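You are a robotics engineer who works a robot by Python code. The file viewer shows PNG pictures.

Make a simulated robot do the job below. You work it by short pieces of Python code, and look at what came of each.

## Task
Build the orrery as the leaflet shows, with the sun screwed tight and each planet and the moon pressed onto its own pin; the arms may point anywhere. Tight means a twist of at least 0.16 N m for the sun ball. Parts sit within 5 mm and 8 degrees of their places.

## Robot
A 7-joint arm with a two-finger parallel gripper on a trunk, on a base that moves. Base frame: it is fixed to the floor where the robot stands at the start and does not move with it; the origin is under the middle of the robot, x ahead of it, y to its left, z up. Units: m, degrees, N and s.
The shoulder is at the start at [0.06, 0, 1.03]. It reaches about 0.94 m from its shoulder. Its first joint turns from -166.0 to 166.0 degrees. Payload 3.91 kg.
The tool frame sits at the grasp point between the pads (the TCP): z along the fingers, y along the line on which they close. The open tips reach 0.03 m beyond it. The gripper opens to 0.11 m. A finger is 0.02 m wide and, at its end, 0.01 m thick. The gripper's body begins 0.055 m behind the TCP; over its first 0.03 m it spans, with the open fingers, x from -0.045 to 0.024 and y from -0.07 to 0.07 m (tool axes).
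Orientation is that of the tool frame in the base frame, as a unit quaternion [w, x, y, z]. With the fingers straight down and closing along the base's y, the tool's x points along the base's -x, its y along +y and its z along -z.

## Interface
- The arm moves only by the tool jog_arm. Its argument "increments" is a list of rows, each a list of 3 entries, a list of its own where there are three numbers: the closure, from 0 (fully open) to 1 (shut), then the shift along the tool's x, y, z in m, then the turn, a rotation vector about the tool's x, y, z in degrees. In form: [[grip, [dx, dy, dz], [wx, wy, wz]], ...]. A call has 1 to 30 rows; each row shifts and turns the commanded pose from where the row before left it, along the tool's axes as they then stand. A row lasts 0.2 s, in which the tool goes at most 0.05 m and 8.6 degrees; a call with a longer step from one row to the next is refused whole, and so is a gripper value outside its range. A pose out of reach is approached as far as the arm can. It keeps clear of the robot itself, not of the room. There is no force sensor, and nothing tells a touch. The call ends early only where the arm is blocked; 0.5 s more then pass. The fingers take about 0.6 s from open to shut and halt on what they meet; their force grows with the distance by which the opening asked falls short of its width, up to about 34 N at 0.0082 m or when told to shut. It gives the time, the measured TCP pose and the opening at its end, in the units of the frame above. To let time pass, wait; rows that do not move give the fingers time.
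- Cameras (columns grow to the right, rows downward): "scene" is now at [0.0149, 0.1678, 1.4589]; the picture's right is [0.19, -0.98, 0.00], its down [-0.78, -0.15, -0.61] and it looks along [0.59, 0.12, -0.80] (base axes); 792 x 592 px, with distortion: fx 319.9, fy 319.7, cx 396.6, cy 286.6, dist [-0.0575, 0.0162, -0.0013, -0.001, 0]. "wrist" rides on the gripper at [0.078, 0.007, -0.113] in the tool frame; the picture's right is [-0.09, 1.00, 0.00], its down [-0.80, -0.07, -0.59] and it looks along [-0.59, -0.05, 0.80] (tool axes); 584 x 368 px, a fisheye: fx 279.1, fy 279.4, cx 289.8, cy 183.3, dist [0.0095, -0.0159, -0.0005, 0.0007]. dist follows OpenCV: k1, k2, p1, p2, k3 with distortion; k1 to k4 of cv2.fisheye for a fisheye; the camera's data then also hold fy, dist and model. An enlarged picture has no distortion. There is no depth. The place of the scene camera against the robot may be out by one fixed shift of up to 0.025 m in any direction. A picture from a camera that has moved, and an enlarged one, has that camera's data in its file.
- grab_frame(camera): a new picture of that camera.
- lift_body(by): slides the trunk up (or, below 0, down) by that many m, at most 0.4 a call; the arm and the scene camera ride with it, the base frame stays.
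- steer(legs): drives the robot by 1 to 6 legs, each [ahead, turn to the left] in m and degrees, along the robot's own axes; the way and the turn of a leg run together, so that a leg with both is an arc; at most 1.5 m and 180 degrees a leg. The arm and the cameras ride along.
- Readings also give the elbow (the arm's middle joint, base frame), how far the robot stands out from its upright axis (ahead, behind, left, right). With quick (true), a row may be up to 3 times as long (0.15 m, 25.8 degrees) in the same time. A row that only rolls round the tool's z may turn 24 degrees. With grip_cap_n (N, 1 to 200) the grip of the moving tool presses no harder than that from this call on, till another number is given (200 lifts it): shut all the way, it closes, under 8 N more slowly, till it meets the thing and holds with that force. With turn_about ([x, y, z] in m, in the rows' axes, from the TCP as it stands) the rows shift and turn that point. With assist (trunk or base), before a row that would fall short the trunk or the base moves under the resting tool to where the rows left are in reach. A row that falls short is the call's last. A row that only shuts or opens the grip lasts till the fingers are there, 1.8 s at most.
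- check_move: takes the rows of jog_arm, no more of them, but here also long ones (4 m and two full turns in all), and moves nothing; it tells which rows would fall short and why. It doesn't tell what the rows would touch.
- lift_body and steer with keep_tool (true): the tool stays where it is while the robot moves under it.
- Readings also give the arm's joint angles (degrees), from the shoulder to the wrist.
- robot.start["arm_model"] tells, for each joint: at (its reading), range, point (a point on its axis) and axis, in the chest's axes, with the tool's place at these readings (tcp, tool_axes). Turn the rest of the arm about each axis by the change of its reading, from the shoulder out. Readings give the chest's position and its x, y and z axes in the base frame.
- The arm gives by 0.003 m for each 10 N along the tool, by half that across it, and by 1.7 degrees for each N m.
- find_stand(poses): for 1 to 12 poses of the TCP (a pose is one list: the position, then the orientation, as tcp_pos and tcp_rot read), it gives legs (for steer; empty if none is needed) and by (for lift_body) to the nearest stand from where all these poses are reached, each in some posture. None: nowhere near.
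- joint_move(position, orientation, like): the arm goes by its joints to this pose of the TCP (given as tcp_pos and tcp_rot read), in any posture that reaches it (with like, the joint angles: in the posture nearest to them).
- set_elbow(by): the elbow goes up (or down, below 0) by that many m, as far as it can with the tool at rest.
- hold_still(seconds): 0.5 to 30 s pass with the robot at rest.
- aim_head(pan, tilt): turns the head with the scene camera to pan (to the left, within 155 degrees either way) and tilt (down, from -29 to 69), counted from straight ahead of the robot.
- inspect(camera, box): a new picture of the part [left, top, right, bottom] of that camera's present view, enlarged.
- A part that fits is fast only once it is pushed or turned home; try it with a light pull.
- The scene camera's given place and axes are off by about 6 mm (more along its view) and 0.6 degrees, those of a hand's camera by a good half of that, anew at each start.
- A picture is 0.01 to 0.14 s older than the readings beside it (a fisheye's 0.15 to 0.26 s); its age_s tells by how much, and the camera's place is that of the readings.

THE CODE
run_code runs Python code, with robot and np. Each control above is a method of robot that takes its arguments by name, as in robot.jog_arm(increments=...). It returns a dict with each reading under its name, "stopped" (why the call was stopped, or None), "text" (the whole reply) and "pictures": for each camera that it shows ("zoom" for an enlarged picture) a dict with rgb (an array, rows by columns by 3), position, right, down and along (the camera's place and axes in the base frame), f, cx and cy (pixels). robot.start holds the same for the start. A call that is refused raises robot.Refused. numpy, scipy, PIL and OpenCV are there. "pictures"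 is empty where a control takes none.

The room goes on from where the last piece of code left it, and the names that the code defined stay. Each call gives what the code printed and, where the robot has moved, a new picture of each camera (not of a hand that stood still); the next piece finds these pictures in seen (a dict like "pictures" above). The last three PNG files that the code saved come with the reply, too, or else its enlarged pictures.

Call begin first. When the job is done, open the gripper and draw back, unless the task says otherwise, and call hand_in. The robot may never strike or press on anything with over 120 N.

Request:
begin()

```text
The code runs in /workdir/runs/start0.
time_s: 0.0
tcp_pos: [0.3431, -0.1639, 1.0264]
tcp_rot: [-0.001, 0.0, 1.0, 0.0]
finger_gap: 0.1099
joint angles: [23.5, -1.9, -6.4, 128.7, -0.3, 53.2, -29.7]
elbow: [0.0817, -0.0121, 1.4119]
trunk travel left (down, up): [-0.475, 0.135]
robot x, y, heading: [-0.0028, -0.0002, 0.1]
stands out: [0.402, 0.25, 0.258, 0.258]
chest position: [0.0001, 0.0002, 1.0301]
chest axes: [[1.0, 0.0, 0.0], [0.0, 1.0, 0.0], [0.0, 0.0, 1.0]]
head pan, tilt: [11.0, 52.7]
at 0 s; pictures: scene, wrist
```

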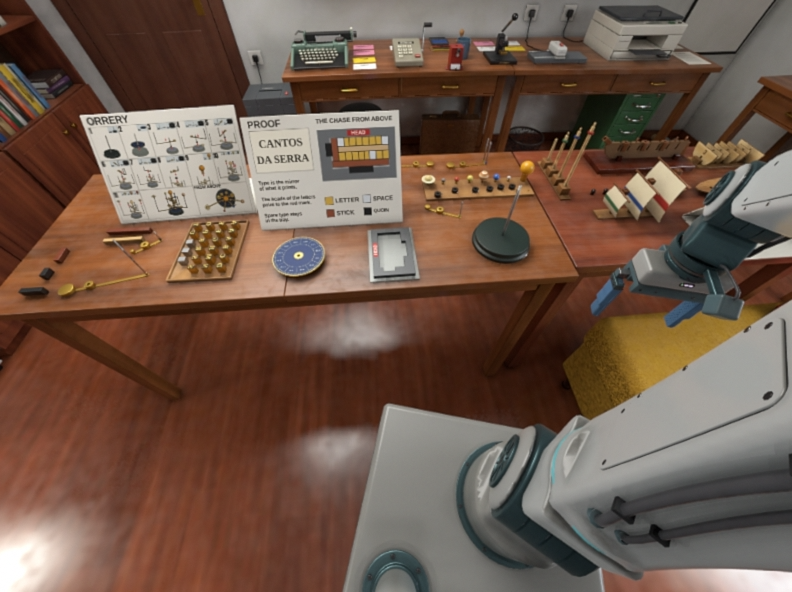

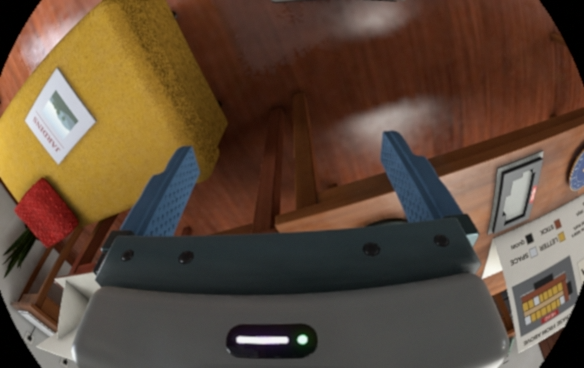

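```python
print(robot.start.keys())
print(robot.start['arm_model'])
r=robot.inspect(camera='scene', box=[75,95,255,230])
r=robot.inspect(camera='scene', box=[400,130,560,270])
r=robot.inspect(camera='scene', box=[10,200,190,310])
print(r['text'])
```

```text
dict_keys(['stopped', 'text', 'time_s', 'tcp_pos', 'tcp_rot', 'finger_gap', 'joint angles', 'elbow', 'trunk travel left (down, up)', 'robot x, y, heading', 'stands out', 'chest position', 'chest axes', 'head pan, tilt', 'pictures', 'arm_model'])
{'at': [23.46, -1.93, -6.39, 128.72, -0.28, 53.2, -29.69], 'range': [[-164.0, 164.0], [-84.0, 118.0], [-147.0, 147.0], [2.0, 147.0], [-164.0, 164.0], [-115.0, 115.0], [-172.0, 172.0]], 'point': [[0.06, 0.0, -0.1599], [0.06, 0.0, 0.0001], [0.0565, 0.0015, 0.114], [0.081, -0.0138, 0.3811], [0.1785, -0.0696, 0.3443], [0.344, -0.1639, 0.2017], [0.344, -0.164, 0.1317]], 'axis': [[0.0, 0.0, -1.0], [0.3982, 0.9173, 0.0], [-0.0309, 0.0134, 0.9994], [0.4978, 0.8673, 0.0038], [0.6956, -0.3966, -0.599], [0.4953, 0.8687, -0.0001], [-0.0001, 0.0, -1.0]], 'slides': [False, False, False, False, False, False, False], 'tcp': [0.344, -0.164, -0.0033], 'tool_axes': [[-1.0, 0.0, 0.0001], [0.0, 1.0, 0.0], [-0.0001, 0.0, -1.0]]}
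4.06 times; it has an f, cx and cy of its own
at 0 s; pictures: 002_zoom.png, 003_zoom.png, 004_zoom.png
```

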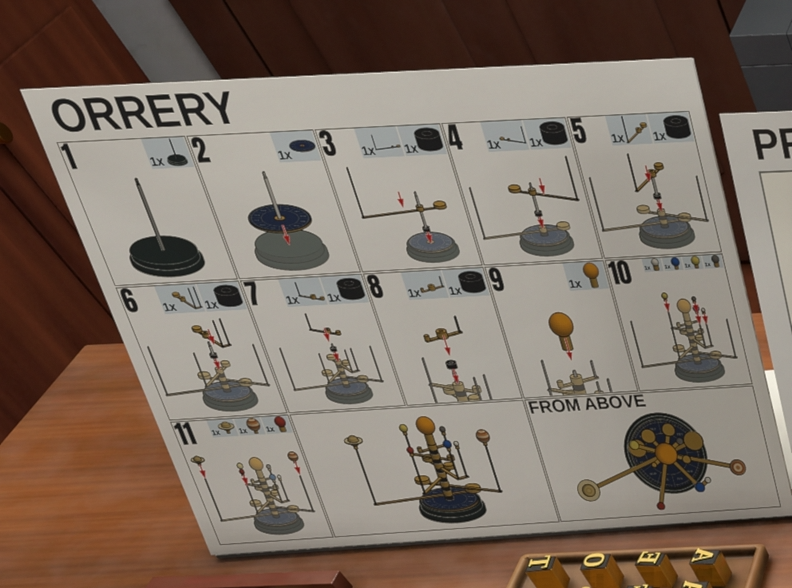

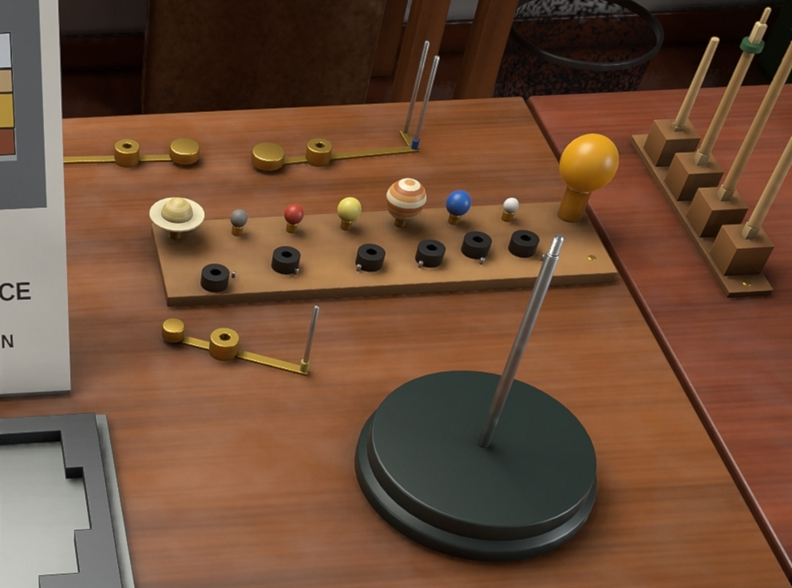

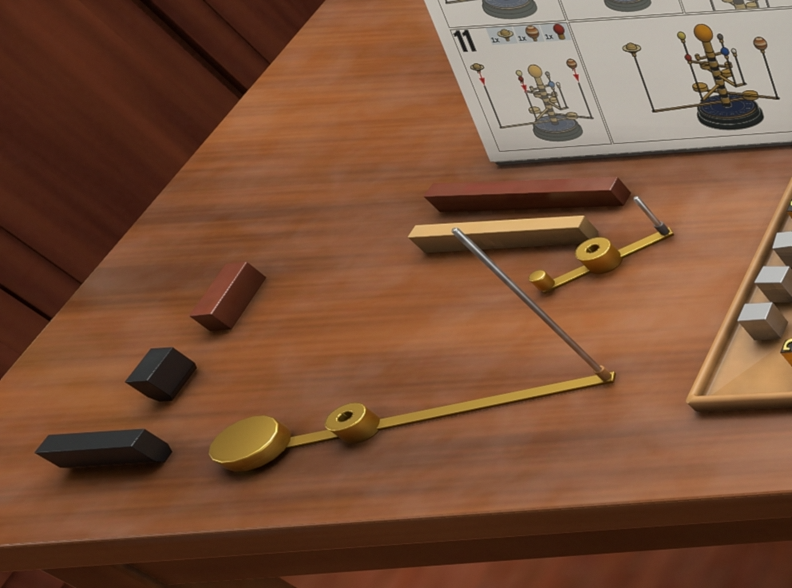

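```python
r=robot.inspect(camera='scene', box=[85,110,185,185])
r=robot.inspect(camera='scene', box=[155,110,255,185])
r=robot.inspect(camera='scene', box=[145,155,255,225])
print(r['text'])
for k,v in r['pictures']['zoom'].items():
    if k!='rgb': print(k,v)
for k,v in robot.start['pictures']['wrist'].items():
    if k!='rgb': print(k,v)
```

```text
6.77 times; it has an f, cx and cy of its own
position [0.0149 0.1678 1.4589]
right [ 0.1906 -0.9817  0.    ]
down [-0.7811 -0.1517 -0.6056]
along [ 0.5945  0.1154 -0.7957]
f 2164.8
cx 1760.8
cy 964.7
age_s 0.053
position [ 0.2645 -0.1551  1.1411]
right [8.97e-02 9.96e-01 6.00e-04]
down [ 0.8013 -0.0725  0.5939]
along [ 0.5915 -0.0528 -0.8046]
f 279.1
cx 289.8
cy 183.3
fy 279.4
dist [ 0.0095 -0.0159 -0.0005  0.0007]
model fisheye
age_s 0.196
at 0 s; pictures: 005_zoom.png, 006_zoom.png, 007_zoom.png
```

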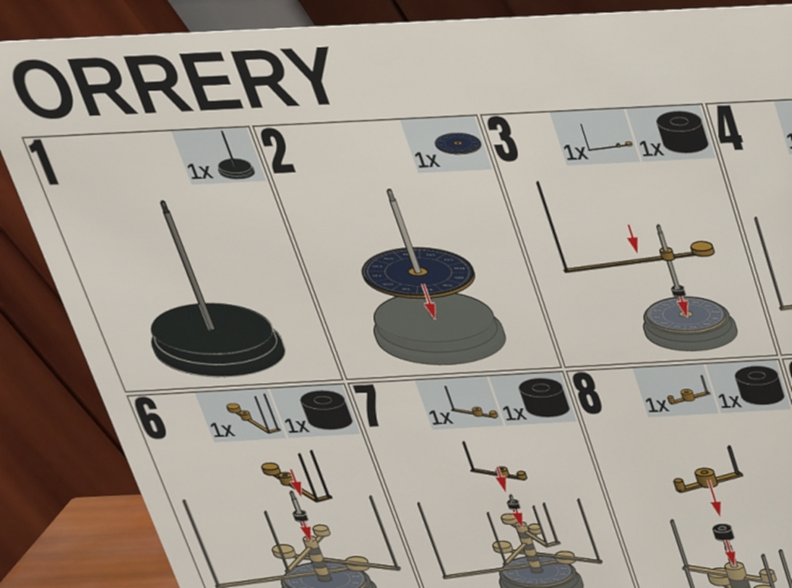

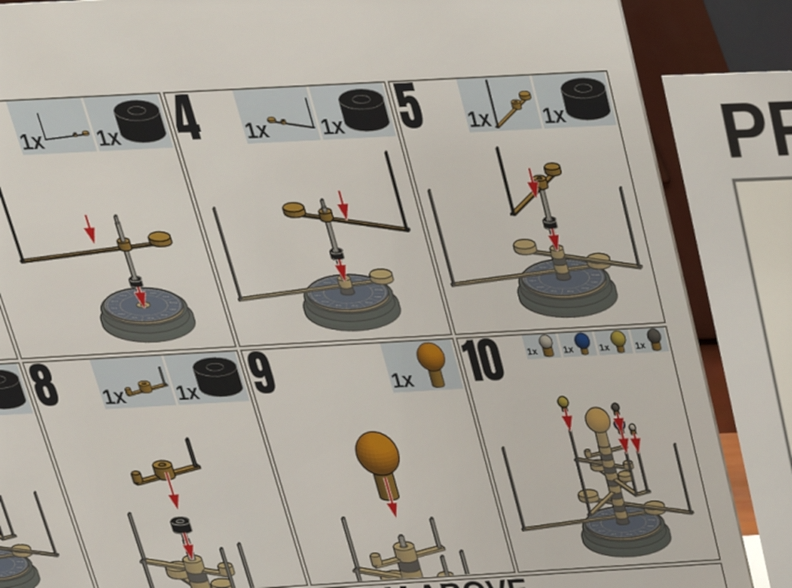

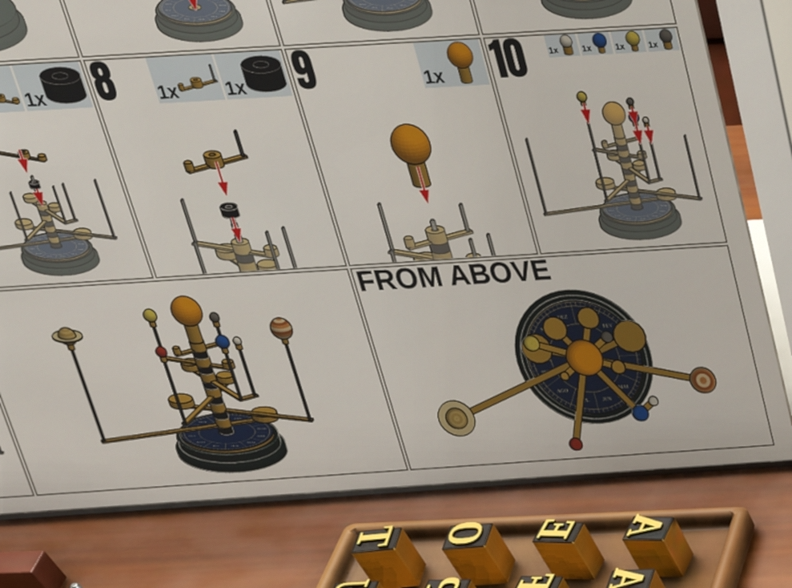

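```python
import cv2, pickle
from PIL import Image
from scipy.spatial.transform import Rotation as Rot
np.set_printoptions(precision=4, suppress=True, linewidth=150)
def camR(p): return np.array([p['right'],p['down'],p['along']],float).T
def ray(p,u,v):
    f=p['f']; fy=p.get('fy',f)
    K=np.array([[f,0,p['cx']],[0,fy,p['cy']],[0,0,1.]])
    pt=np.array([[[u,v]]],float)
    if p.get('dist') is not None:
        if p.get('model')=='fisheye':
            n=cv2.fisheye.undistortPoints(pt,K,np.array(p['dist'],float))[0,0]
        else:
            n=cv2.undistortPointsIter(pt,K,np.array(p['dist'],float),None,None,(3,100,1e-10))[0,0]
    else:
        n=np.array([(u-p['cx'])/f,(v-p['cy'])/fy])
    d=camR(p)@np.array([n[0],n[1],1.]); return np.array(p['position'],float), d/np.linalg.norm(d)
def onz(p,u,v,z):
    o,d=ray(p,u,v); return o+d*(z-o[2])/d[2]
def proj(p,X):
    X=np.atleast_2d(np.array(X,float)); c=(X-np.array(p['position']))@camR(p)
    f=p['f']; fy=p.get('fy',f)
    K=np.array([[f,0,p['cx']],[0,fy,p['cy']],[0,0,1.]])
    if p.get('dist') is not None:
        if p.get('model')=='fisheye':
            o=cv2.fisheye.projectPoints(c[:,None,:].copy(),np.zeros(3),np.zeros(3),K,np.array(p['dist'],float))[0][:,0]
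        else:
            o=cv2.projectPoints(c,np.zeros(3),np.zeros(3),K,np.array(p['dist'],float))[0][:,0]
    else:
        o=np.stack([c[:,0]/c[:,2]*f+p['cx'],c[:,1]/c[:,2]*fy+p['cy']],1)
    return o if len(o)>1 else o[0]
def tri(obs):
    A=np.zeros((3,3));b=np.zeros(3);rs=[]
    for p,u,v in obs:
        o,d=ray(p,u,v); M=np.eye(3)-np.outer(d,d); A+=M;b+=M@o; rs.append((o,M))
    X=np.linalg.solve(A,b)
    return X,[round(float(np.linalg.norm(M@(X-o)))*1000,2) for o,M in rs]
S0=robot.start['pictures']['scene']
print({k:v for k,v in S0.items() if k!='rgb'})
for z in (0.7,0.75,0.8):
    print(z,[onz(S0,*q,z) for q in [(501,240),(298,257),(578,277),(0,317),(513,153),(90,287)]])
Z0=robot.inspect(camera='scene', box=[400,130,560,270])['pictures']['zoom']
r=robot.lift_body(by=0.13); print(r['text'])
Z1=robot.inspect(camera='scene', box=[390,160,550,300])['pictures']['zoom']
```

```text
{'position': array([0.0149, 0.1678, 1.4589]), 'right': array([ 0.1906, -0.9817,  0.    ]), 'down': array([-0.7811, -0.1517, -0.6056]), 'along': array([ 0.5945,  0.1154, -0.7957]), 'f': 319.9, 'cx': 396.6, 'cy': 286.6, 'fy': 319.7, 'dist': array([-0.0575,  0.0162, -0.0013, -0.001 ,  0.    ]), 'model': 'radial', 'age_s': 0.053}
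0.7 [array([ 0.8435, -0.0311,  0.7   ]), array([0.639 , 0.6127, 0.7   ]), array([ 0.7258, -0.2691,  0.7   ]), array([0.2508, 1.3866, 0.7   ]), array([ 1.4188, -0.0909,  0.7   ]), array([0.398 , 1.2083, 0.7   ])]
0.75 [array([ 0.7889, -0.018 ,  0.75  ]), array([0.5978, 0.5834, 0.75  ]), array([ 0.6789, -0.2403,  0.75  ]), array([0.2353, 1.3063, 0.75  ]), array([ 1.3263, -0.0739,  0.75  ]), array([0.3728, 1.1398, 0.75  ])]
0.8 [array([ 0.7343, -0.0049,  0.8   ]), array([0.5567, 0.5541, 0.8   ]), array([ 0.6321, -0.2115,  0.8   ]), array([0.2197, 1.226 , 0.8   ]), array([ 1.2338, -0.0568,  0.8   ]), array([0.3475, 1.0712, 0.8   ])]
time_s: 2.2
tcp_pos: [0.3439, -0.1642, 1.157]
tcp_rot: [-0.001, 0.0, 1.0, 0.0]
finger_gap: 0.1099
joint angles: [23.9, -2.0, -6.0, 128.7, -0.3, 53.3, -29.7]
elbow: [0.0804, -0.0154, 1.5395]
trunk travel left (down, up): [-0.605, 0.005]
robot x, y, heading: [-0.0028, -0.0002, 0.1]
stands out: [0.402, 0.25, 0.258, 0.258]
chest position: [-0.0003, 0.0004, 1.1589]
chest axes: [[1.0, 0.0, 0.0001], [0.0, 1.0, -0.0001], [-0.0001, 0.0001, 1.0]]
head pan, tilt: [11.0, 52.7]
at 2 s; pictures: scene, wrist, 008_zoom.png, 010_zoom.png
```

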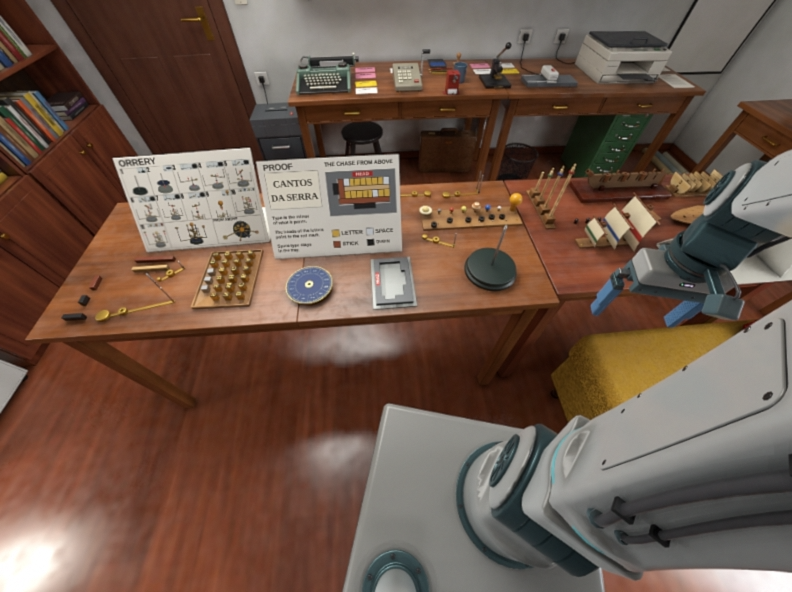

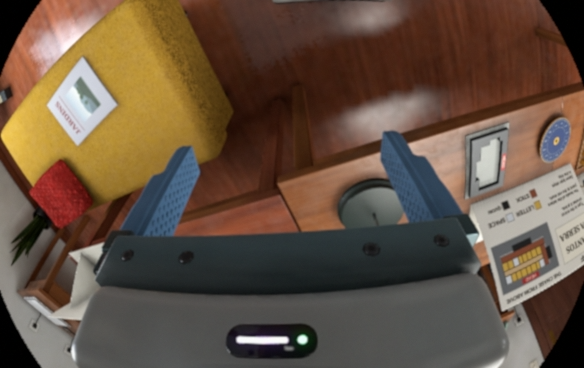

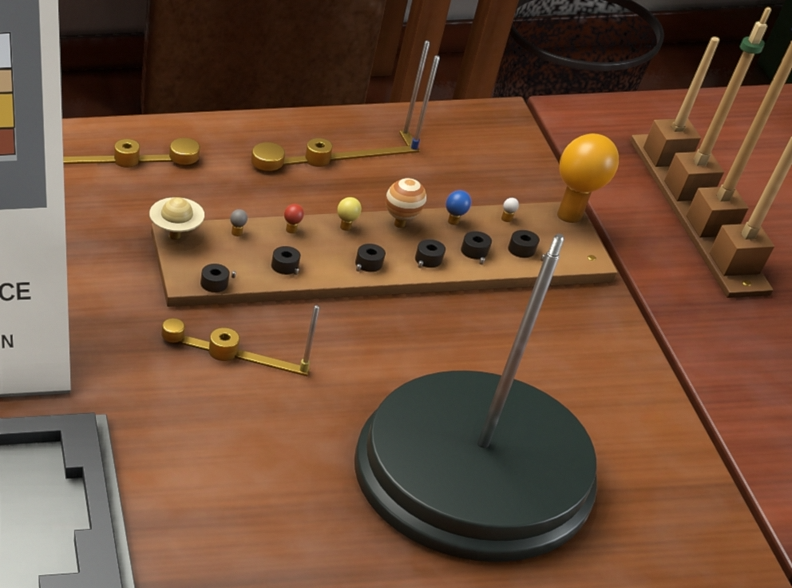

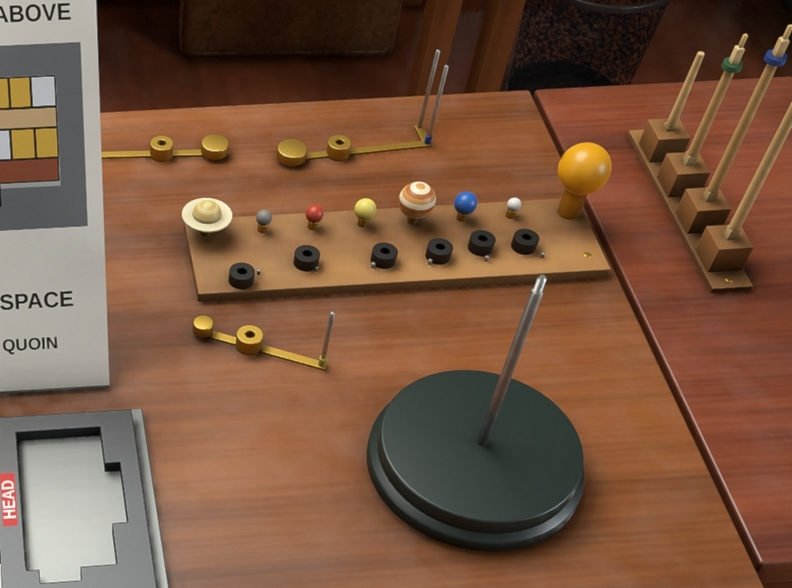

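```python
pts={'traycorner_fl':((168,299),(199,296)),'brass':((592,258),(587,254)),'shafttop':((558,239),(542,279)),'shaftbot':((486,443),(483,441)),
'sun':((589,163),(584,168)),'tablecorner':((527,97),(532,91)),'venus_pin':((317,307),(332,313)),'venushub':((224,336),(249,333)),'earthhub':((319,145),(339,141)),'marshub':((127,146),(161,142)),'moon':((511,205),(514,204)),'sat':((177,212),(207,212))}
for k,(a,b) in pts.items(): print(k,*tri([(Z0,*a),(Z1,*b)]))
r=robot.aim_head(pan=60,tilt=45)
Image.fromarray(r['pictures']['scene']['rgb']).save('a.png')
r=robot.aim_head(pan=-60,tilt=45)
Image.fromarray(r['pictures']['scene']['rgb']).save('b.png')
r=robot.aim_head(pan=130,tilt=45)
Image.fromarray(r['pictures']['scene']['rgb']).save('c.png')
r=robot.aim_head(pan=11,tilt=50)
```

```text
traycorner_fl [0.8609 0.2345 0.8128] [0.13, 0.13]
brass [ 0.9824 -0.0954  0.8103] [0.74, 0.74]
shafttop [ 0.721  -0.0021  0.9956] [0.06, 0.06]
shaftbot [ 0.7223 -0.003   0.8313] [0.78, 0.78]
sun [ 1.0322 -0.079   0.8629] [0.64, 0.64]
tablecorner [ 1.2182 -0.0498  0.8123] [0.81, 0.81]
venus_pin [0.8076 0.1234 0.8622] [0.48, 0.48]
venushub [0.8229 0.1868 0.8141] [0.24, 0.24]
earthhub [1.0961 0.133  0.8157] [0.25, 0.25]
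marshub [1.0625 0.2991 0.8155] [0.42, 0.42]
moon [ 1.0172 -0.0274  0.8277] [0.34, 0.34]
sat [0.9486 0.2408 0.8319] [0.15, 0.15]
Traceback (most recent call last):
  File "code4", line 6, in <module>
    Image.fromarray(r['pictures']['scene']['rgb']).save('a.png')
                    ~~~~~~~~~~~~~^^^^^^^^^
KeyError: 'scene'
at 4 s; pictures: scene, wrist
```

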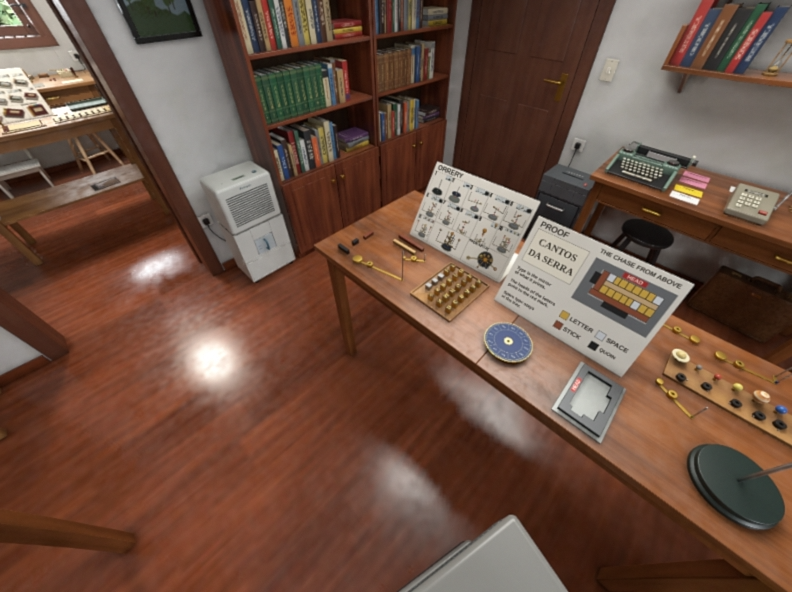

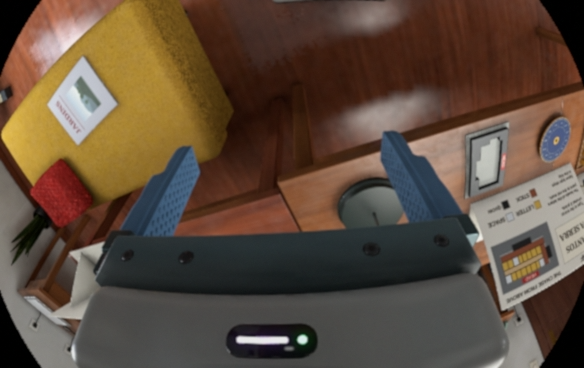

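```python
def grab(cam='scene'): return robot.grab_frame(camera=cam)['pictures'][cam]
def save(p,name): Image.fromarray(p['rgb'] if isinstance(p,dict) else p).save(name)
L60=seen['scene']
r=robot.aim_head(pan=135,tilt=45); L135=grab(); save(L135,'a.png')
r=robot.aim_head(pan=-60,tilt=45); R60=grab(); save(R60,'b.png')
r=robot.aim_head(pan=-140,tilt=45); R140=grab(); save(R140,'c.png')
r=robot.aim_head(pan=11,tilt=50)
```

```text
at 14 s; pictures: scene, wrist, a.png, b.png, c.png
```

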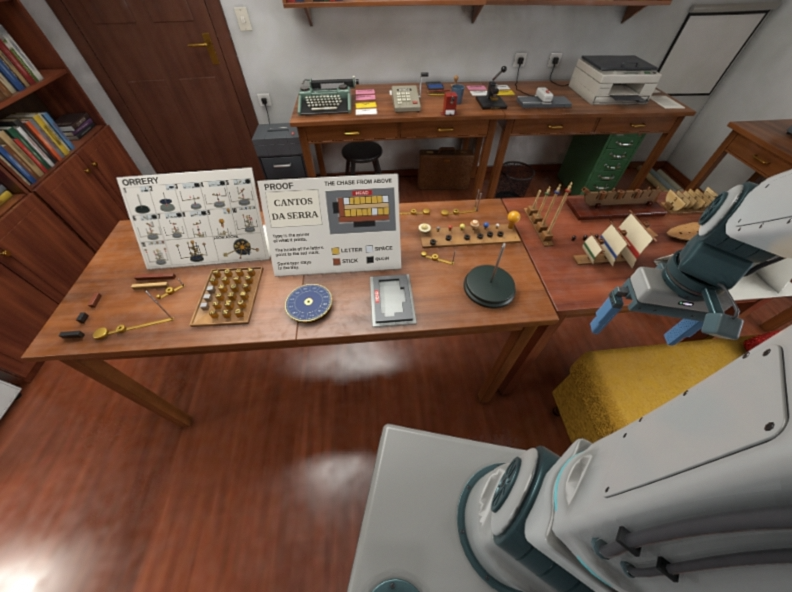

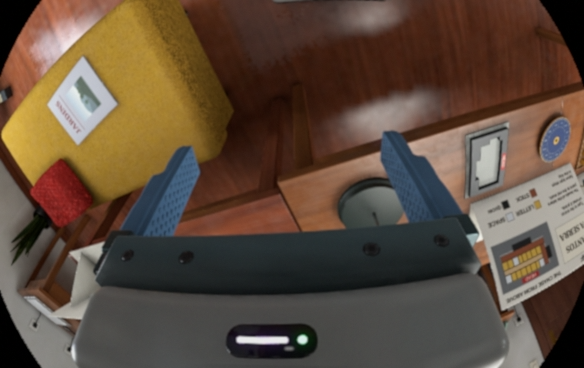

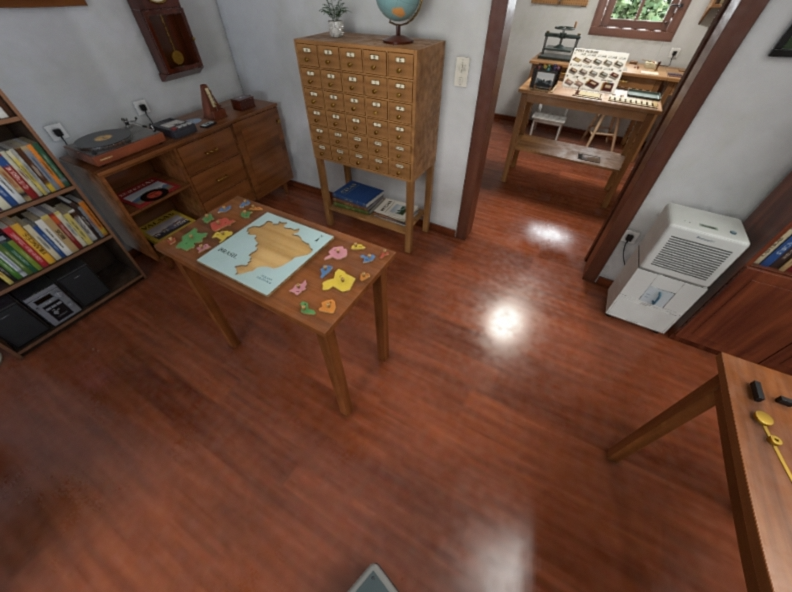

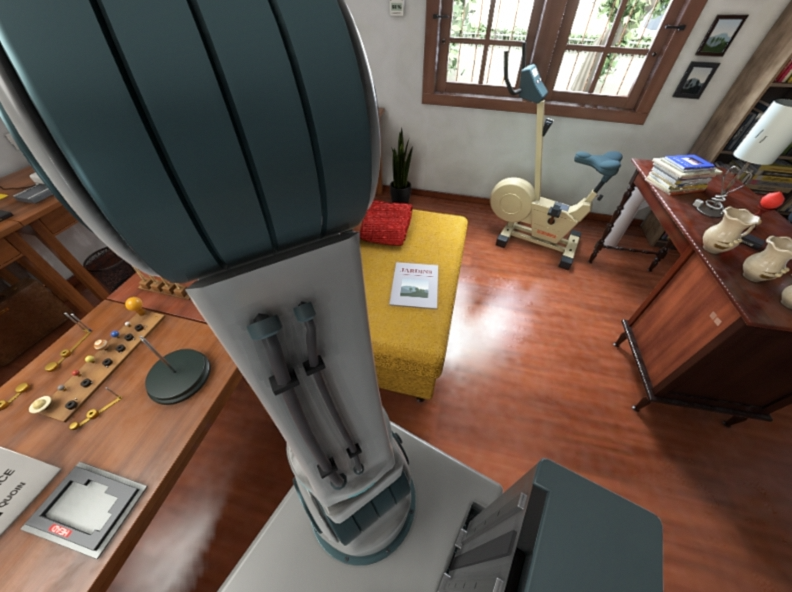

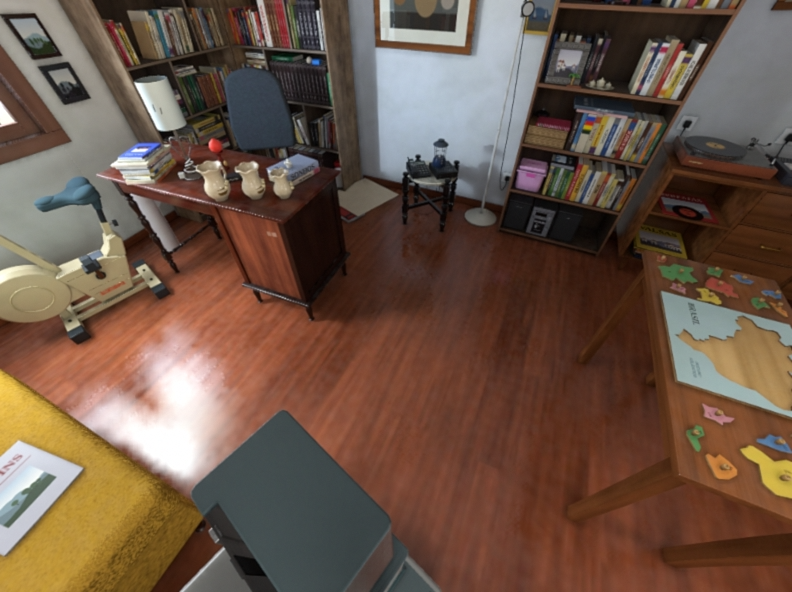

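```python
S=seen['scene']
for z in (0.7,0.72,0.74,0.76,0.8): print(z,onz(S0,505,505,z),onz(S0,387,405,z))
print('edge',[onz(S,*q,0.8) for q in [(559,321),(23,357),(297,338),(510,196),(120,222)]])
print('legs',[onz(S,*q,0) for q in [(484,401),(186,423)]])
print('ottoman', [onz(R60,*q,0.42) for q in [(440,372),(468,217)]],onz(R60,425,400,0), onz(S,578,355,0.42),onz(S,556,415,0))
print('proof', [tri([(S0,*a),(S,*b)]) for a,b in [((401,110),(399,174)),((240,118),(264,180)),((402,221),(401,269)),((260,229),(274,276)),((80,114),(116,177)),((237,105),(254,167))]])
Zs=robot.inspect(camera='scene', box=[250,270,382,369])['pictures']['zoom']
Zs2=robot.inspect(camera='scene', box=[400,180,532,279])['pictures']['zoom']
```

```text
0.7 [ 0.0828 -0.0406  0.7   ] [0.2353 0.2333 0.7   ]
0.72 [ 0.081  -0.0352  0.72  ] [0.2295 0.2316 0.72  ]
0.74 [ 0.0792 -0.0297  0.74  ] [0.2237 0.2299 0.74  ]
0.76 [ 0.0774 -0.0242  0.76  ] [0.2179 0.2282 0.76  ]
0.8 [ 0.0738 -0.0132  0.8   ] [0.2062 0.2247 0.8   ]
edge [array([ 0.6319, -0.2126,  0.8   ]), array([0.2141, 1.2861, 0.8   ]), array([0.43  , 0.5379, 0.8   ]), array([ 1.2665, -0.0908,  0.8   ]), array([0.7972, 1.4612, 0.8   ])]
legs [array([ 0.6747, -0.1557,  0.    ]), array([0.2811, 1.267 , 0.    ])]
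ottoman [array([ 0.1583, -0.6168,  0.42  ]), array([ 0.4781, -1.7704,  0.42  ])] [ 0.2224 -0.6674  0.    ] [ 0.7644 -0.4526  0.42  ] [ 0.6653 -0.5117  0.    ]
proof [(array([0.8855, 0.3257, 1.075 ]), [1.13, 1.13]), (array([0.7638, 0.7171, 1.0815]), [9.15, 9.15]), (array([0.7229, 0.2889, 0.8322]), [0.23, 0.23]), (array([0.6203, 0.69  , 0.8255]), [1.41, 1.41]), (array([0.7187, 1.1923, 1.0765]), [1.02, 1.02]), (array([0.8638, 0.7979, 1.0638]), [0.34, 0.34])]
at 14 s; pictures: 022_zoom.png, 023_zoom.png
```

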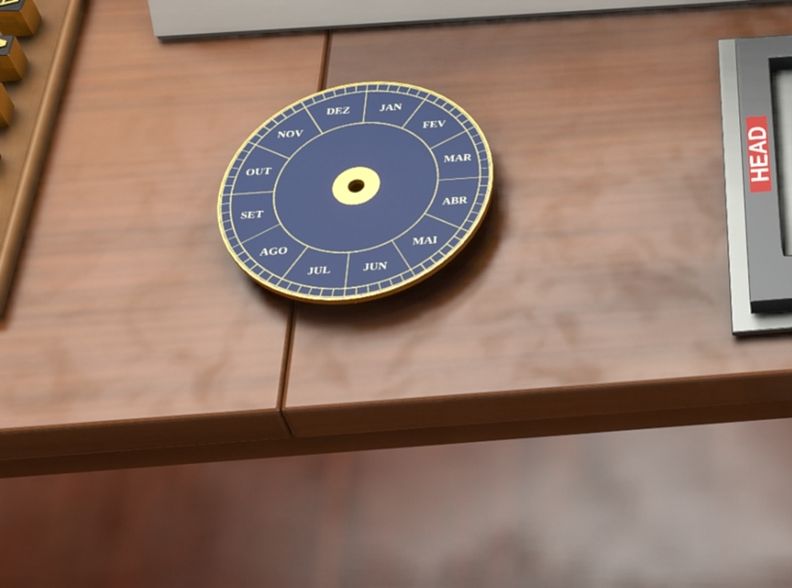

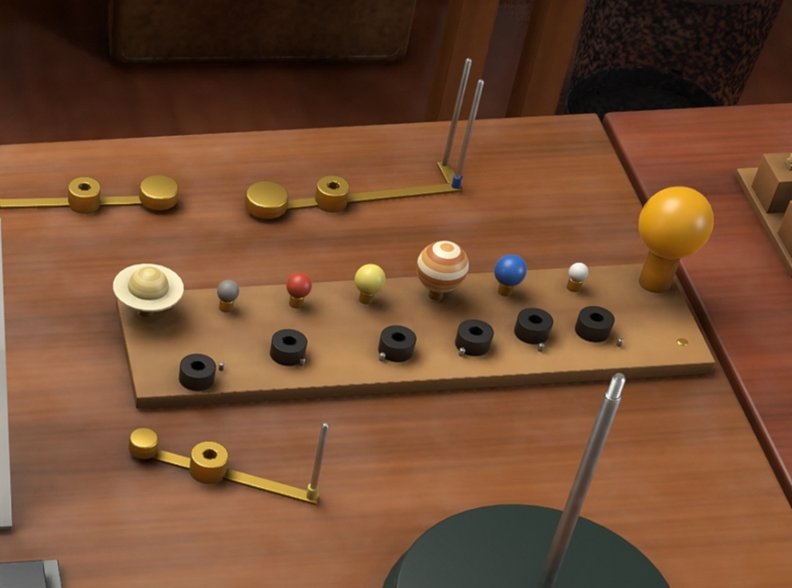

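```python
from scipy.optimize import least_squares
AM=robot.start['arm_model']
JA=np.array(AM['at'],float); JR=np.array(AM['range'],float); JP=np.array(AM['point'],float); JX=np.array(AM['axis'],float); JX/=np.linalg.norm(JX,axis=1)[:,None]
T0p=np.array(AM['tcp'],float); T0R=Rot.from_matrix(np.array(AM['tool_axes'],float).T).as_matrix()
def rod(a,t):
    K=np.array([[0,-a[2],a[1]],[a[2],0,-a[0]],[-a[1],a[0],0]]); return np.eye(3)+np.sin(t)*K+(1-np.cos(t))*K@K
def fk(q,full=False):
    R=np.eye(3);t=np.zeros(3);pts=[]
    for i in range(7):
        pts.append(R@JP[i]+t)
        Ri=rod(JX[i],np.radians(q[i]-JA[i])); ti=JP[i]-Ri@JP[i]
        t=R@ti+t; R=R@Ri
    if full: return R@T0p+t,R@T0R,np.array(pts)
    return R@T0p+t,R@T0R
def q2R(q): return Rot.from_quat([q[1],q[2],q[3],q[0]]).as_matrix()
def R2q(R):
    x,y,z,w=Rot.from_matrix(R).as_quat(); return [float(w),float(x),float(y),float(z)]
ST={}
def upd(r):
    if 'tcp_pos' in r:
        ST.update(p=np.array(r['tcp_pos'],float),R=q2R(r['tcp_rot']),gap=r['finger_gap'],q=np.array(r['joint angles'],float),cp=np.array(r['chest position'],float),cR=np.array(r['chest axes'],float).T,base=np.array(r['robot x, y, heading'],float),t=r['time_s'],elbow=np.array(r['elbow']))
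    if r.get('stopped'): print('STOPPED:',r['stopped'])
    return r
def ik(p,R,q0,cp=None,cR=None,w=0.002):
    cp=ST['cp'] if cp is None else cp; cR=ST['cR'] if cR is None else cR
    pl=cR.T@(np.array(p)-cp); Rl=cR.T@R
    mid=JR.mean(1); half=(JR[:,1]-JR[:,0])/2
    def f(q):
        a,B=fk(q); return np.r_[(a-pl)*10,Rot.from_matrix(B@Rl.T).as_rotvec()*3,w*((q-mid)/half)**3*5]
    s=least_squares(f,np.clip(q0,JR[:,0]+1,JR[:,1]-1),bounds=(JR[:,0],JR[:,1]),x_scale=50)
    e=f(s.x); return s.x,np.linalg.norm(e[:3])/10,np.degrees(np.linalg.norm(e[3:6])/3)
def ikall(p,R,n=20,**k):
    rng=np.random.default_rng(0); out=[]
    for i in range(n):
        q,e,a=ik(p,R,rng.uniform(JR[:,0]*.7,JR[:,1]*.7),**k)
        if e<0.002 and a<0.5 and not any(np.abs(q-o).max()<8 for o in out): out.append(q)
    out.sort(key=lambda q:-np.minimum(q-JR[:,0],JR[:,1]-q).min())
    return out
def ori(yaw,pitch,roll=0):
    """fingers point at azimuth yaw, pitch below horizontal; roll 0 = camera on top/outer side"""
    y,p=np.radians([yaw,pitch]); z=np.array([np.cos(y)*np.cos(p),np.sin(y)*np.cos(p),-np.sin(p)]); x=np.array([np.cos(y)*np.sin(p),np.sin(y)*np.sin(p),np.cos(p)])
    R=np.array([x,np.cross(z,x),z]).T
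    return R@rod([0,0,1],np.radians(roll))
TO=np.array([0.632,-0.2126,0.]); TH=15.6; TU=np.array([np.cos(np.radians(TH)),np.sin(np.radians(TH)),0]); TV=np.array([-TU[1],TU[0],0]); EZ=np.array([0,0,1.])
def W(u,v,z=0): return TO+u*TU+v*TV+z*EZ
def T(p):
    p=np.array(p,float); p=np.r_[p,0] if len(p)==2 else p
    return np.array([(p-TO)@TU,(p-TO)@TV,p[2]])
r=upd(robot.hold_still(seconds=0.5)); print(r['text']); print(r['tcp_pos'],r['tcp_rot'],r['joint angles'])
a,B=fk(ST['q']); print(ST['cR']@a+ST['cp'],ST['p'])
for z in (0.8,0.81,0.82):
    P=[onz(Zs,*q,z) for q in [(356,186),(218,205),(494,175),(380,81),(335,299)]]
    print(z,T(P[0]),[np.linalg.norm(x-P[0]) for x in P[1:]])
print(T(ST['base'][:2]), T(onz(Zs,282,408,0.8)))
```

```text
time_s: 14.1
tcp_pos: [0.3444, -0.1648, 1.1579]
tcp_rot: [-0.001, 0.0, 1.0, 0.0]
finger_gap: 0.1099
joint angles: [23.9, -2.0, -6.0, 128.6, -0.3, 53.4, -29.7]
elbow: [0.083, -0.014, 1.5404]
trunk travel left (down, up): [-0.605, 0.005]
robot x, y, heading: [-0.0028, -0.0002, 0.1]
stands out: [0.402, 0.25, 0.258, 0.258]
chest position: [-0.0002, 0.0003, 1.159]
chest axes: [[1.0, 0.0, 0.0], [0.0, 1.0, 0.0], [0.0, 0.0, 1.0]]
head pan, tilt: [10.9, 49.9]
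[0.3444, -0.1648, 1.1579] [-0.001, 0.0, 1.0, 0.0] [23.9, -2.0, -6.0, 128.6, -0.3, 53.4, -29.7]
[ 0.3437 -0.164   1.1567] [ 0.3444 -0.1648  1.1579]
0.8 [0.1373 0.7562 0.8   ] [np.float64(0.07177138147780558), np.float64(0.07290908470305431), np.float64(0.07360755674373919), np.float64(0.07212996771646311)]
0.81 [0.1294 0.7534 0.81  ] [np.float64(0.07086609160043679), np.float64(0.07198944438137087), np.float64(0.07267910622981724), np.float64(0.07122015480379326)]
0.82 [0.1216 0.7506 0.82  ] [np.float64(0.06996080172306778), np.float64(0.07106980405968764), np.float64(0.07175065571589513), np.float64(0.07031034189112347)]
[-0.5543  0.3753  0.    ] [0.0032 0.7793 0.8   ]
at 14 s; pictures: scene, wrist
```

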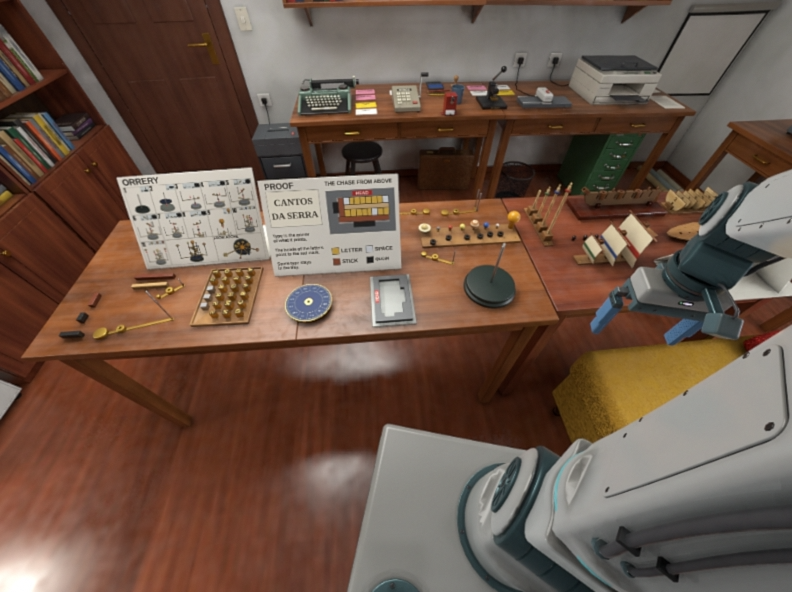

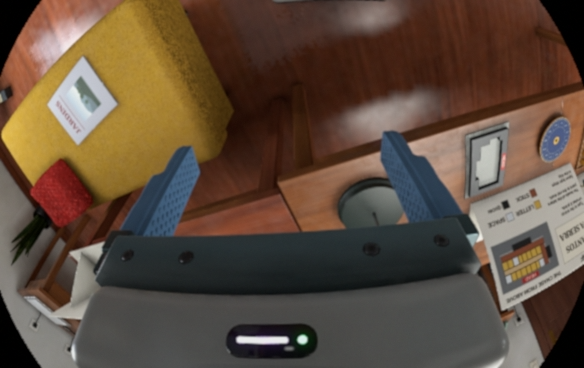

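```python
GR=[0.0]
def rows_to(p0,R0,p1,R1,grip,step=0.04,astep=7.5):
    rv=Rot.from_matrix(R0.T@R1).as_rotvec(); d=np.array(p1)-p0
    n=max(1,int(np.ceil(np.linalg.norm(d)/step-1e-9)),int(np.ceil(np.degrees(np.linalg.norm(rv))/astep-1e-9)))
    rows=[];R=R0.copy(); dR=Rot.from_rotvec(rv/n).as_matrix()
    for i in range(n):
        rows.append([float(grip),(R.T@d/n).tolist(),np.degrees(rv/n).tolist()]); R=R@dR
    return rows
LAST={}
def jog(rows,**k):
    r=None
    for i in range(0,len(rows),30):
        r=upd(robot.jog_arm(increments=rows[i:i+30],**k)); LAST['r']=r
        if r.get('stopped'): break
    return r
def path(wps,step=0.04,astep=7.5,check=False,**k):
    p,R=ST['p'],ST['R']; rows=[]
    for w in wps:
        p1=p if w[0] is None else np.array(w[0],float); R1=R if w[1] is None else w[1]
        rows+=rows_to(p,R,p1,R1,GR[0],step,astep); p,R=p1,R1
    if check:
        return robot.check_move(increments=rows[:30])['text']
    r=jog(rows,**k)
    print('at',T(ST['p']),'err mm',((ST['p']-p)*1000).round(1),'deg %.2f'%np.degrees(Rot.from_matrix(ST['R']@R.T).magnitude()),'q',ST['q'],'gap',ST['gap'])
    return r
def go(p=None,R=None,**k): return path([(p,R)],**k)
def rel(d,**k): return go(ST['p']+np.array(d,float),None,**k)
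def setgap(g,**k):
    GR[0]=float(np.clip(1-g/0.11,0,1)); r=jog([[GR[0],[0,0,0],[0,0,0]]],**k); print('gap',ST['gap']); return r
def zoom(cam,box): return robot.inspect(camera=cam,box=[int(round(b)) for b in box])['pictures']['zoom']
def zoomat(cam,X,mag=6,p=None):
    p=grab(cam) if p is None else p
    H,Wd=p['rgb'].shape[:2]; u,v=proj(p,X); w,h=Wd/mag,H/mag
    u=np.clip(u,w/2,Wd-w/2); v=np.clip(v,h/2,H-h/2)
    return zoom(cam,[u-w/2,v-h/2,u+w/2,v+h/2])
r=upd(robot.steer(legs=[[0,15.5],[0.2,0]])); print(r['text']); print(T(ST['base'][:2]))
upd(robot.aim_head(pan=0,tilt=50));
```

```text
time_s: 16.8
tcp_pos: [0.5681, -0.0117, 1.1571]
tcp_rot: [-0.001, -0.134, 0.991, 0.0]
finger_gap: 0.1099
joint angles: [23.8, -2.0, -6.0, 128.6, -0.3, 53.4, -29.7]
elbow: [0.2755, 0.0627, 1.5389]
trunk travel left (down, up): [-0.604, 0.006]
robot x, y, heading: [0.1913, 0.0566, 15.4]
stands out: [0.402, 0.25, 0.258, 0.258]
chest position: [0.1919, 0.0532, 1.1597]
chest axes: [[0.9634, 0.268, -0.0004], [-0.268, 0.9634, 0.0], [0.0003, 0.0001, 1.0]]
head pan, tilt: [10.9, 49.9]
[-0.3521  0.3778  0.    ]
at 18 s; pictures: scene, wrist
```

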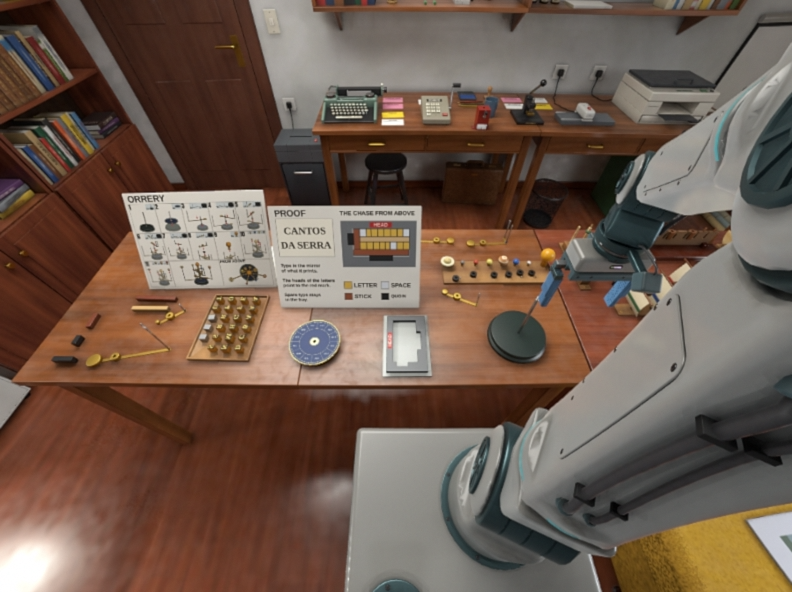

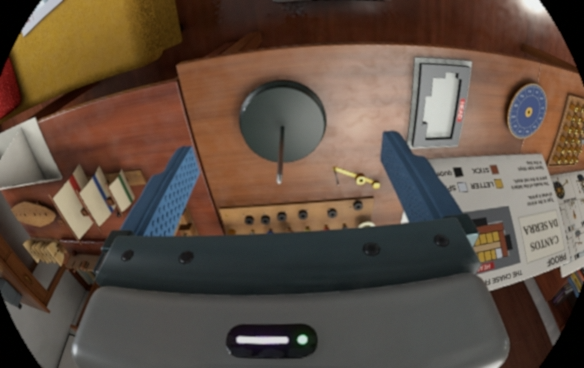

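```python
SC1=seen['scene']; WC=[seen['wrist']]
wp=[(W(0.1,0.25,1.27),ori(TH,90,180)),(W(0.37,0.5,1.27),ori(TH,80,180))]
print(path(wp,check=True))
r=path(wp); print(r['text'])
```

```text
every row is in reach
at [0.3705 0.5013 1.269 ] err mm [ 0.1  1.4 -1. ] deg 0.17 q [-8.9 44.6  6.9 40.6 -7.1 85.3 13.2] gap 0.1099
time_s: 21.4
tcp_pos: [0.854, 0.3699, 1.269]
tcp_rot: [0.086, -0.136, 0.987, 0.013]
finger_gap: 0.1099
joint angles: [-8.9, 44.6, 6.9, 40.6, -7.1, 85.3, 13.2]
elbow: [0.5162, 0.1954, 1.4043]
joints allow a turn about the tool's z of: [170.0, -190.0]
trunk travel left (down, up): [-0.604, 0.006]
robot x, y, heading: [0.1914, 0.0566, 15.4]
stands out: [0.756, 0.25, 0.258, 0.258]
chest position: [0.1916, 0.0532, 1.1597]
chest axes: [[0.9634, 0.2681, 0.0], [-0.2681, 0.9634, -0.0001], [0.0, 0.0001, 1.0]]
head pan, tilt: [0.1, 49.9]
at 21 s; pictures: scene, wrist
```

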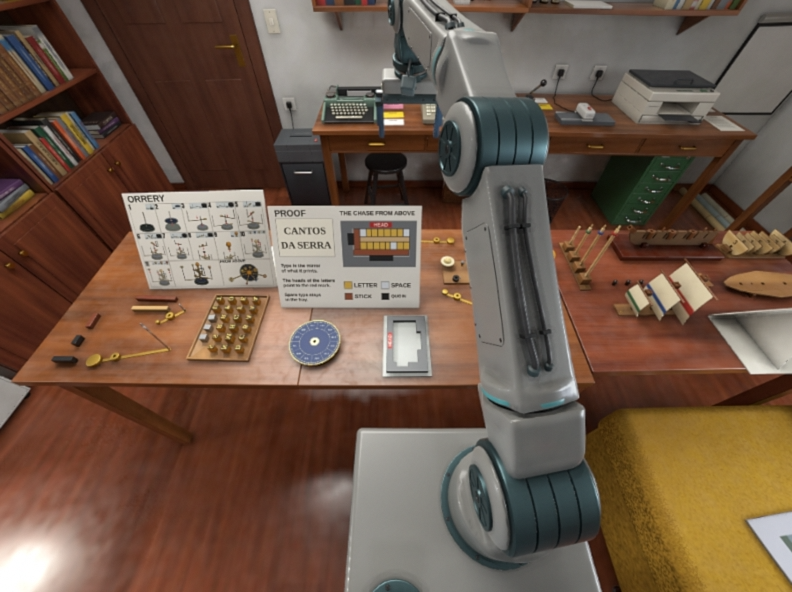

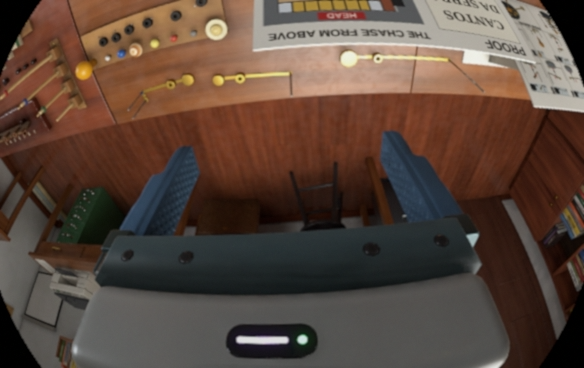

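```python
WC.append(seen['wrist'])
A1=zoom('wrist',[325,10,505,123]); A2=zoom('wrist',[120,20,300,133]); A3=zoom('wrist',[60,0,240,113])
print({k:v for k,v in A1.items() if k!='rgb'})
```

```text
{'position': array([0.7574, 0.3497, 1.3694]), 'right': array([-0.1874,  0.9821,  0.0165]), 'down': array([0.6793, 0.1174, 0.7245]), 'along': array([ 0.7096,  0.1469, -0.6891]), 'f': 544.4, 'cx': -70.4, 'cy': 614.8, 'age_s': 0.2}
at 21 s; pictures: 032_zoom.png, 033_zoom.png, 034_zoom.png
```

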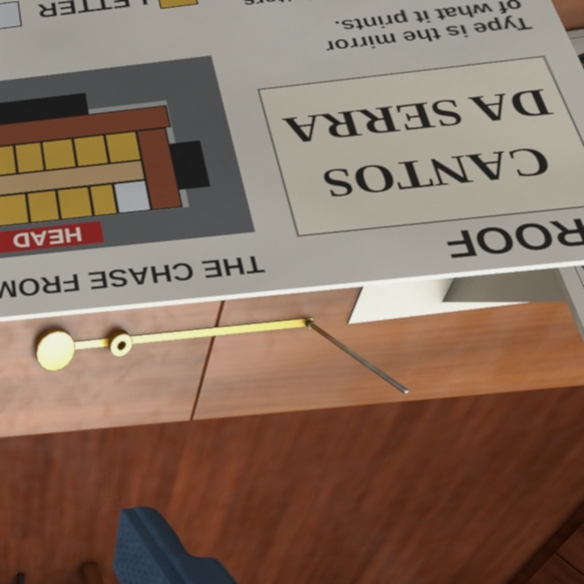

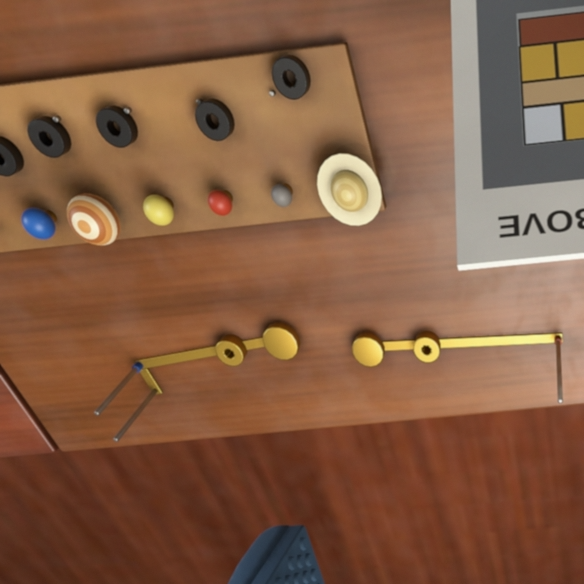

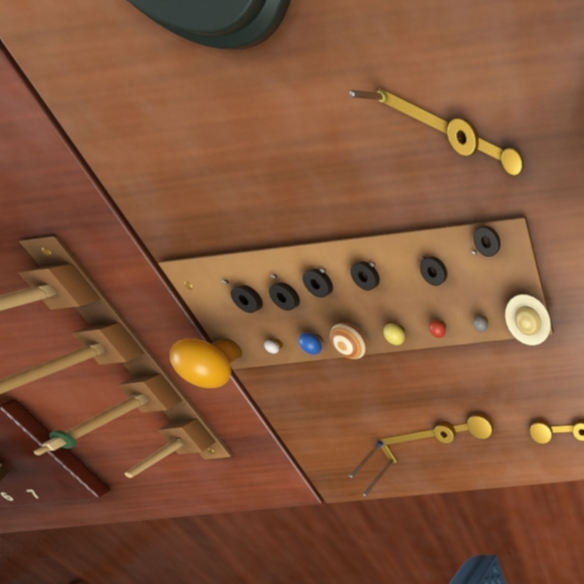

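```python
def rep(name,p,hub,pin,cw,zh=0.814):
    h=T(onz(p,*hub,zh)); q=T(onz(p,*pin,0.803)); c=T(onz(p,*cw,zh)); print(name,'hub',h,'pin',q,'L %.3f'%np.linalg.norm((q-h)[:2]),'cw %.3f'%np.linalg.norm((c-h)[:2]),'dir %.1f'%np.degrees(np.arctan2(*(q-h)[[1,0]])))
rep('hidden',A1,(121,345),(309,322),(56,351))
rep('mars',A2,(426,350),(559,338),(367,351))
rep('earth',A2,(229,354),(139,366),(280,343))
rep('venus',A3,(460,138),(383,96),(511,162))
print('far edge',T(onz(A1,193,419,0.8)),T(onz(A2,57,450,0.8)),T(onz(A2,580,404,0.8)))
print('proof top',T(onz(A2,458,269,1.07)),T(onz(A1,583,262,1.07)))
print('stand foot',T(onz(A1,349,323,0.8)),T(onz(A1,442,302,0.8)))
B1=zoom('scene',[40,290,200,390])
B2=zoom('scene',[120,185,280,300])
```

```text
hidden hub [0.4918 0.6866 0.814 ] pin [0.4908 0.87   0.803 ] L 0.183 cw 0.063 dir 90.3
mars hub [0.519  0.3886 0.814 ] pin [0.5239 0.499  0.803 ] L 0.111 cw 0.049 dir 87.5
earth hub [0.5075 0.2258 0.814 ] pin [0.5154 0.1397 0.803 ] L 0.086 cw 0.046 dir -84.8
venus hub [0.2694 0.3445 0.814 ] pin [0.2415 0.2902 0.803 ] L 0.061 cw 0.040 dir -117.2
far edge [0.5844 0.7846 0.8   ] [0.5887 0.0187 0.8   ] [0.5873 0.5131 0.8   ]
proof top [0.3728 0.4641 1.07  ] [0.3716 0.8211 1.07  ]
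stand foot [0.4965 0.9119 0.8   ] [0.4849 0.9929 0.8   ]
at 21 s; pictures: 035_zoom.png, 036_zoom.png
```

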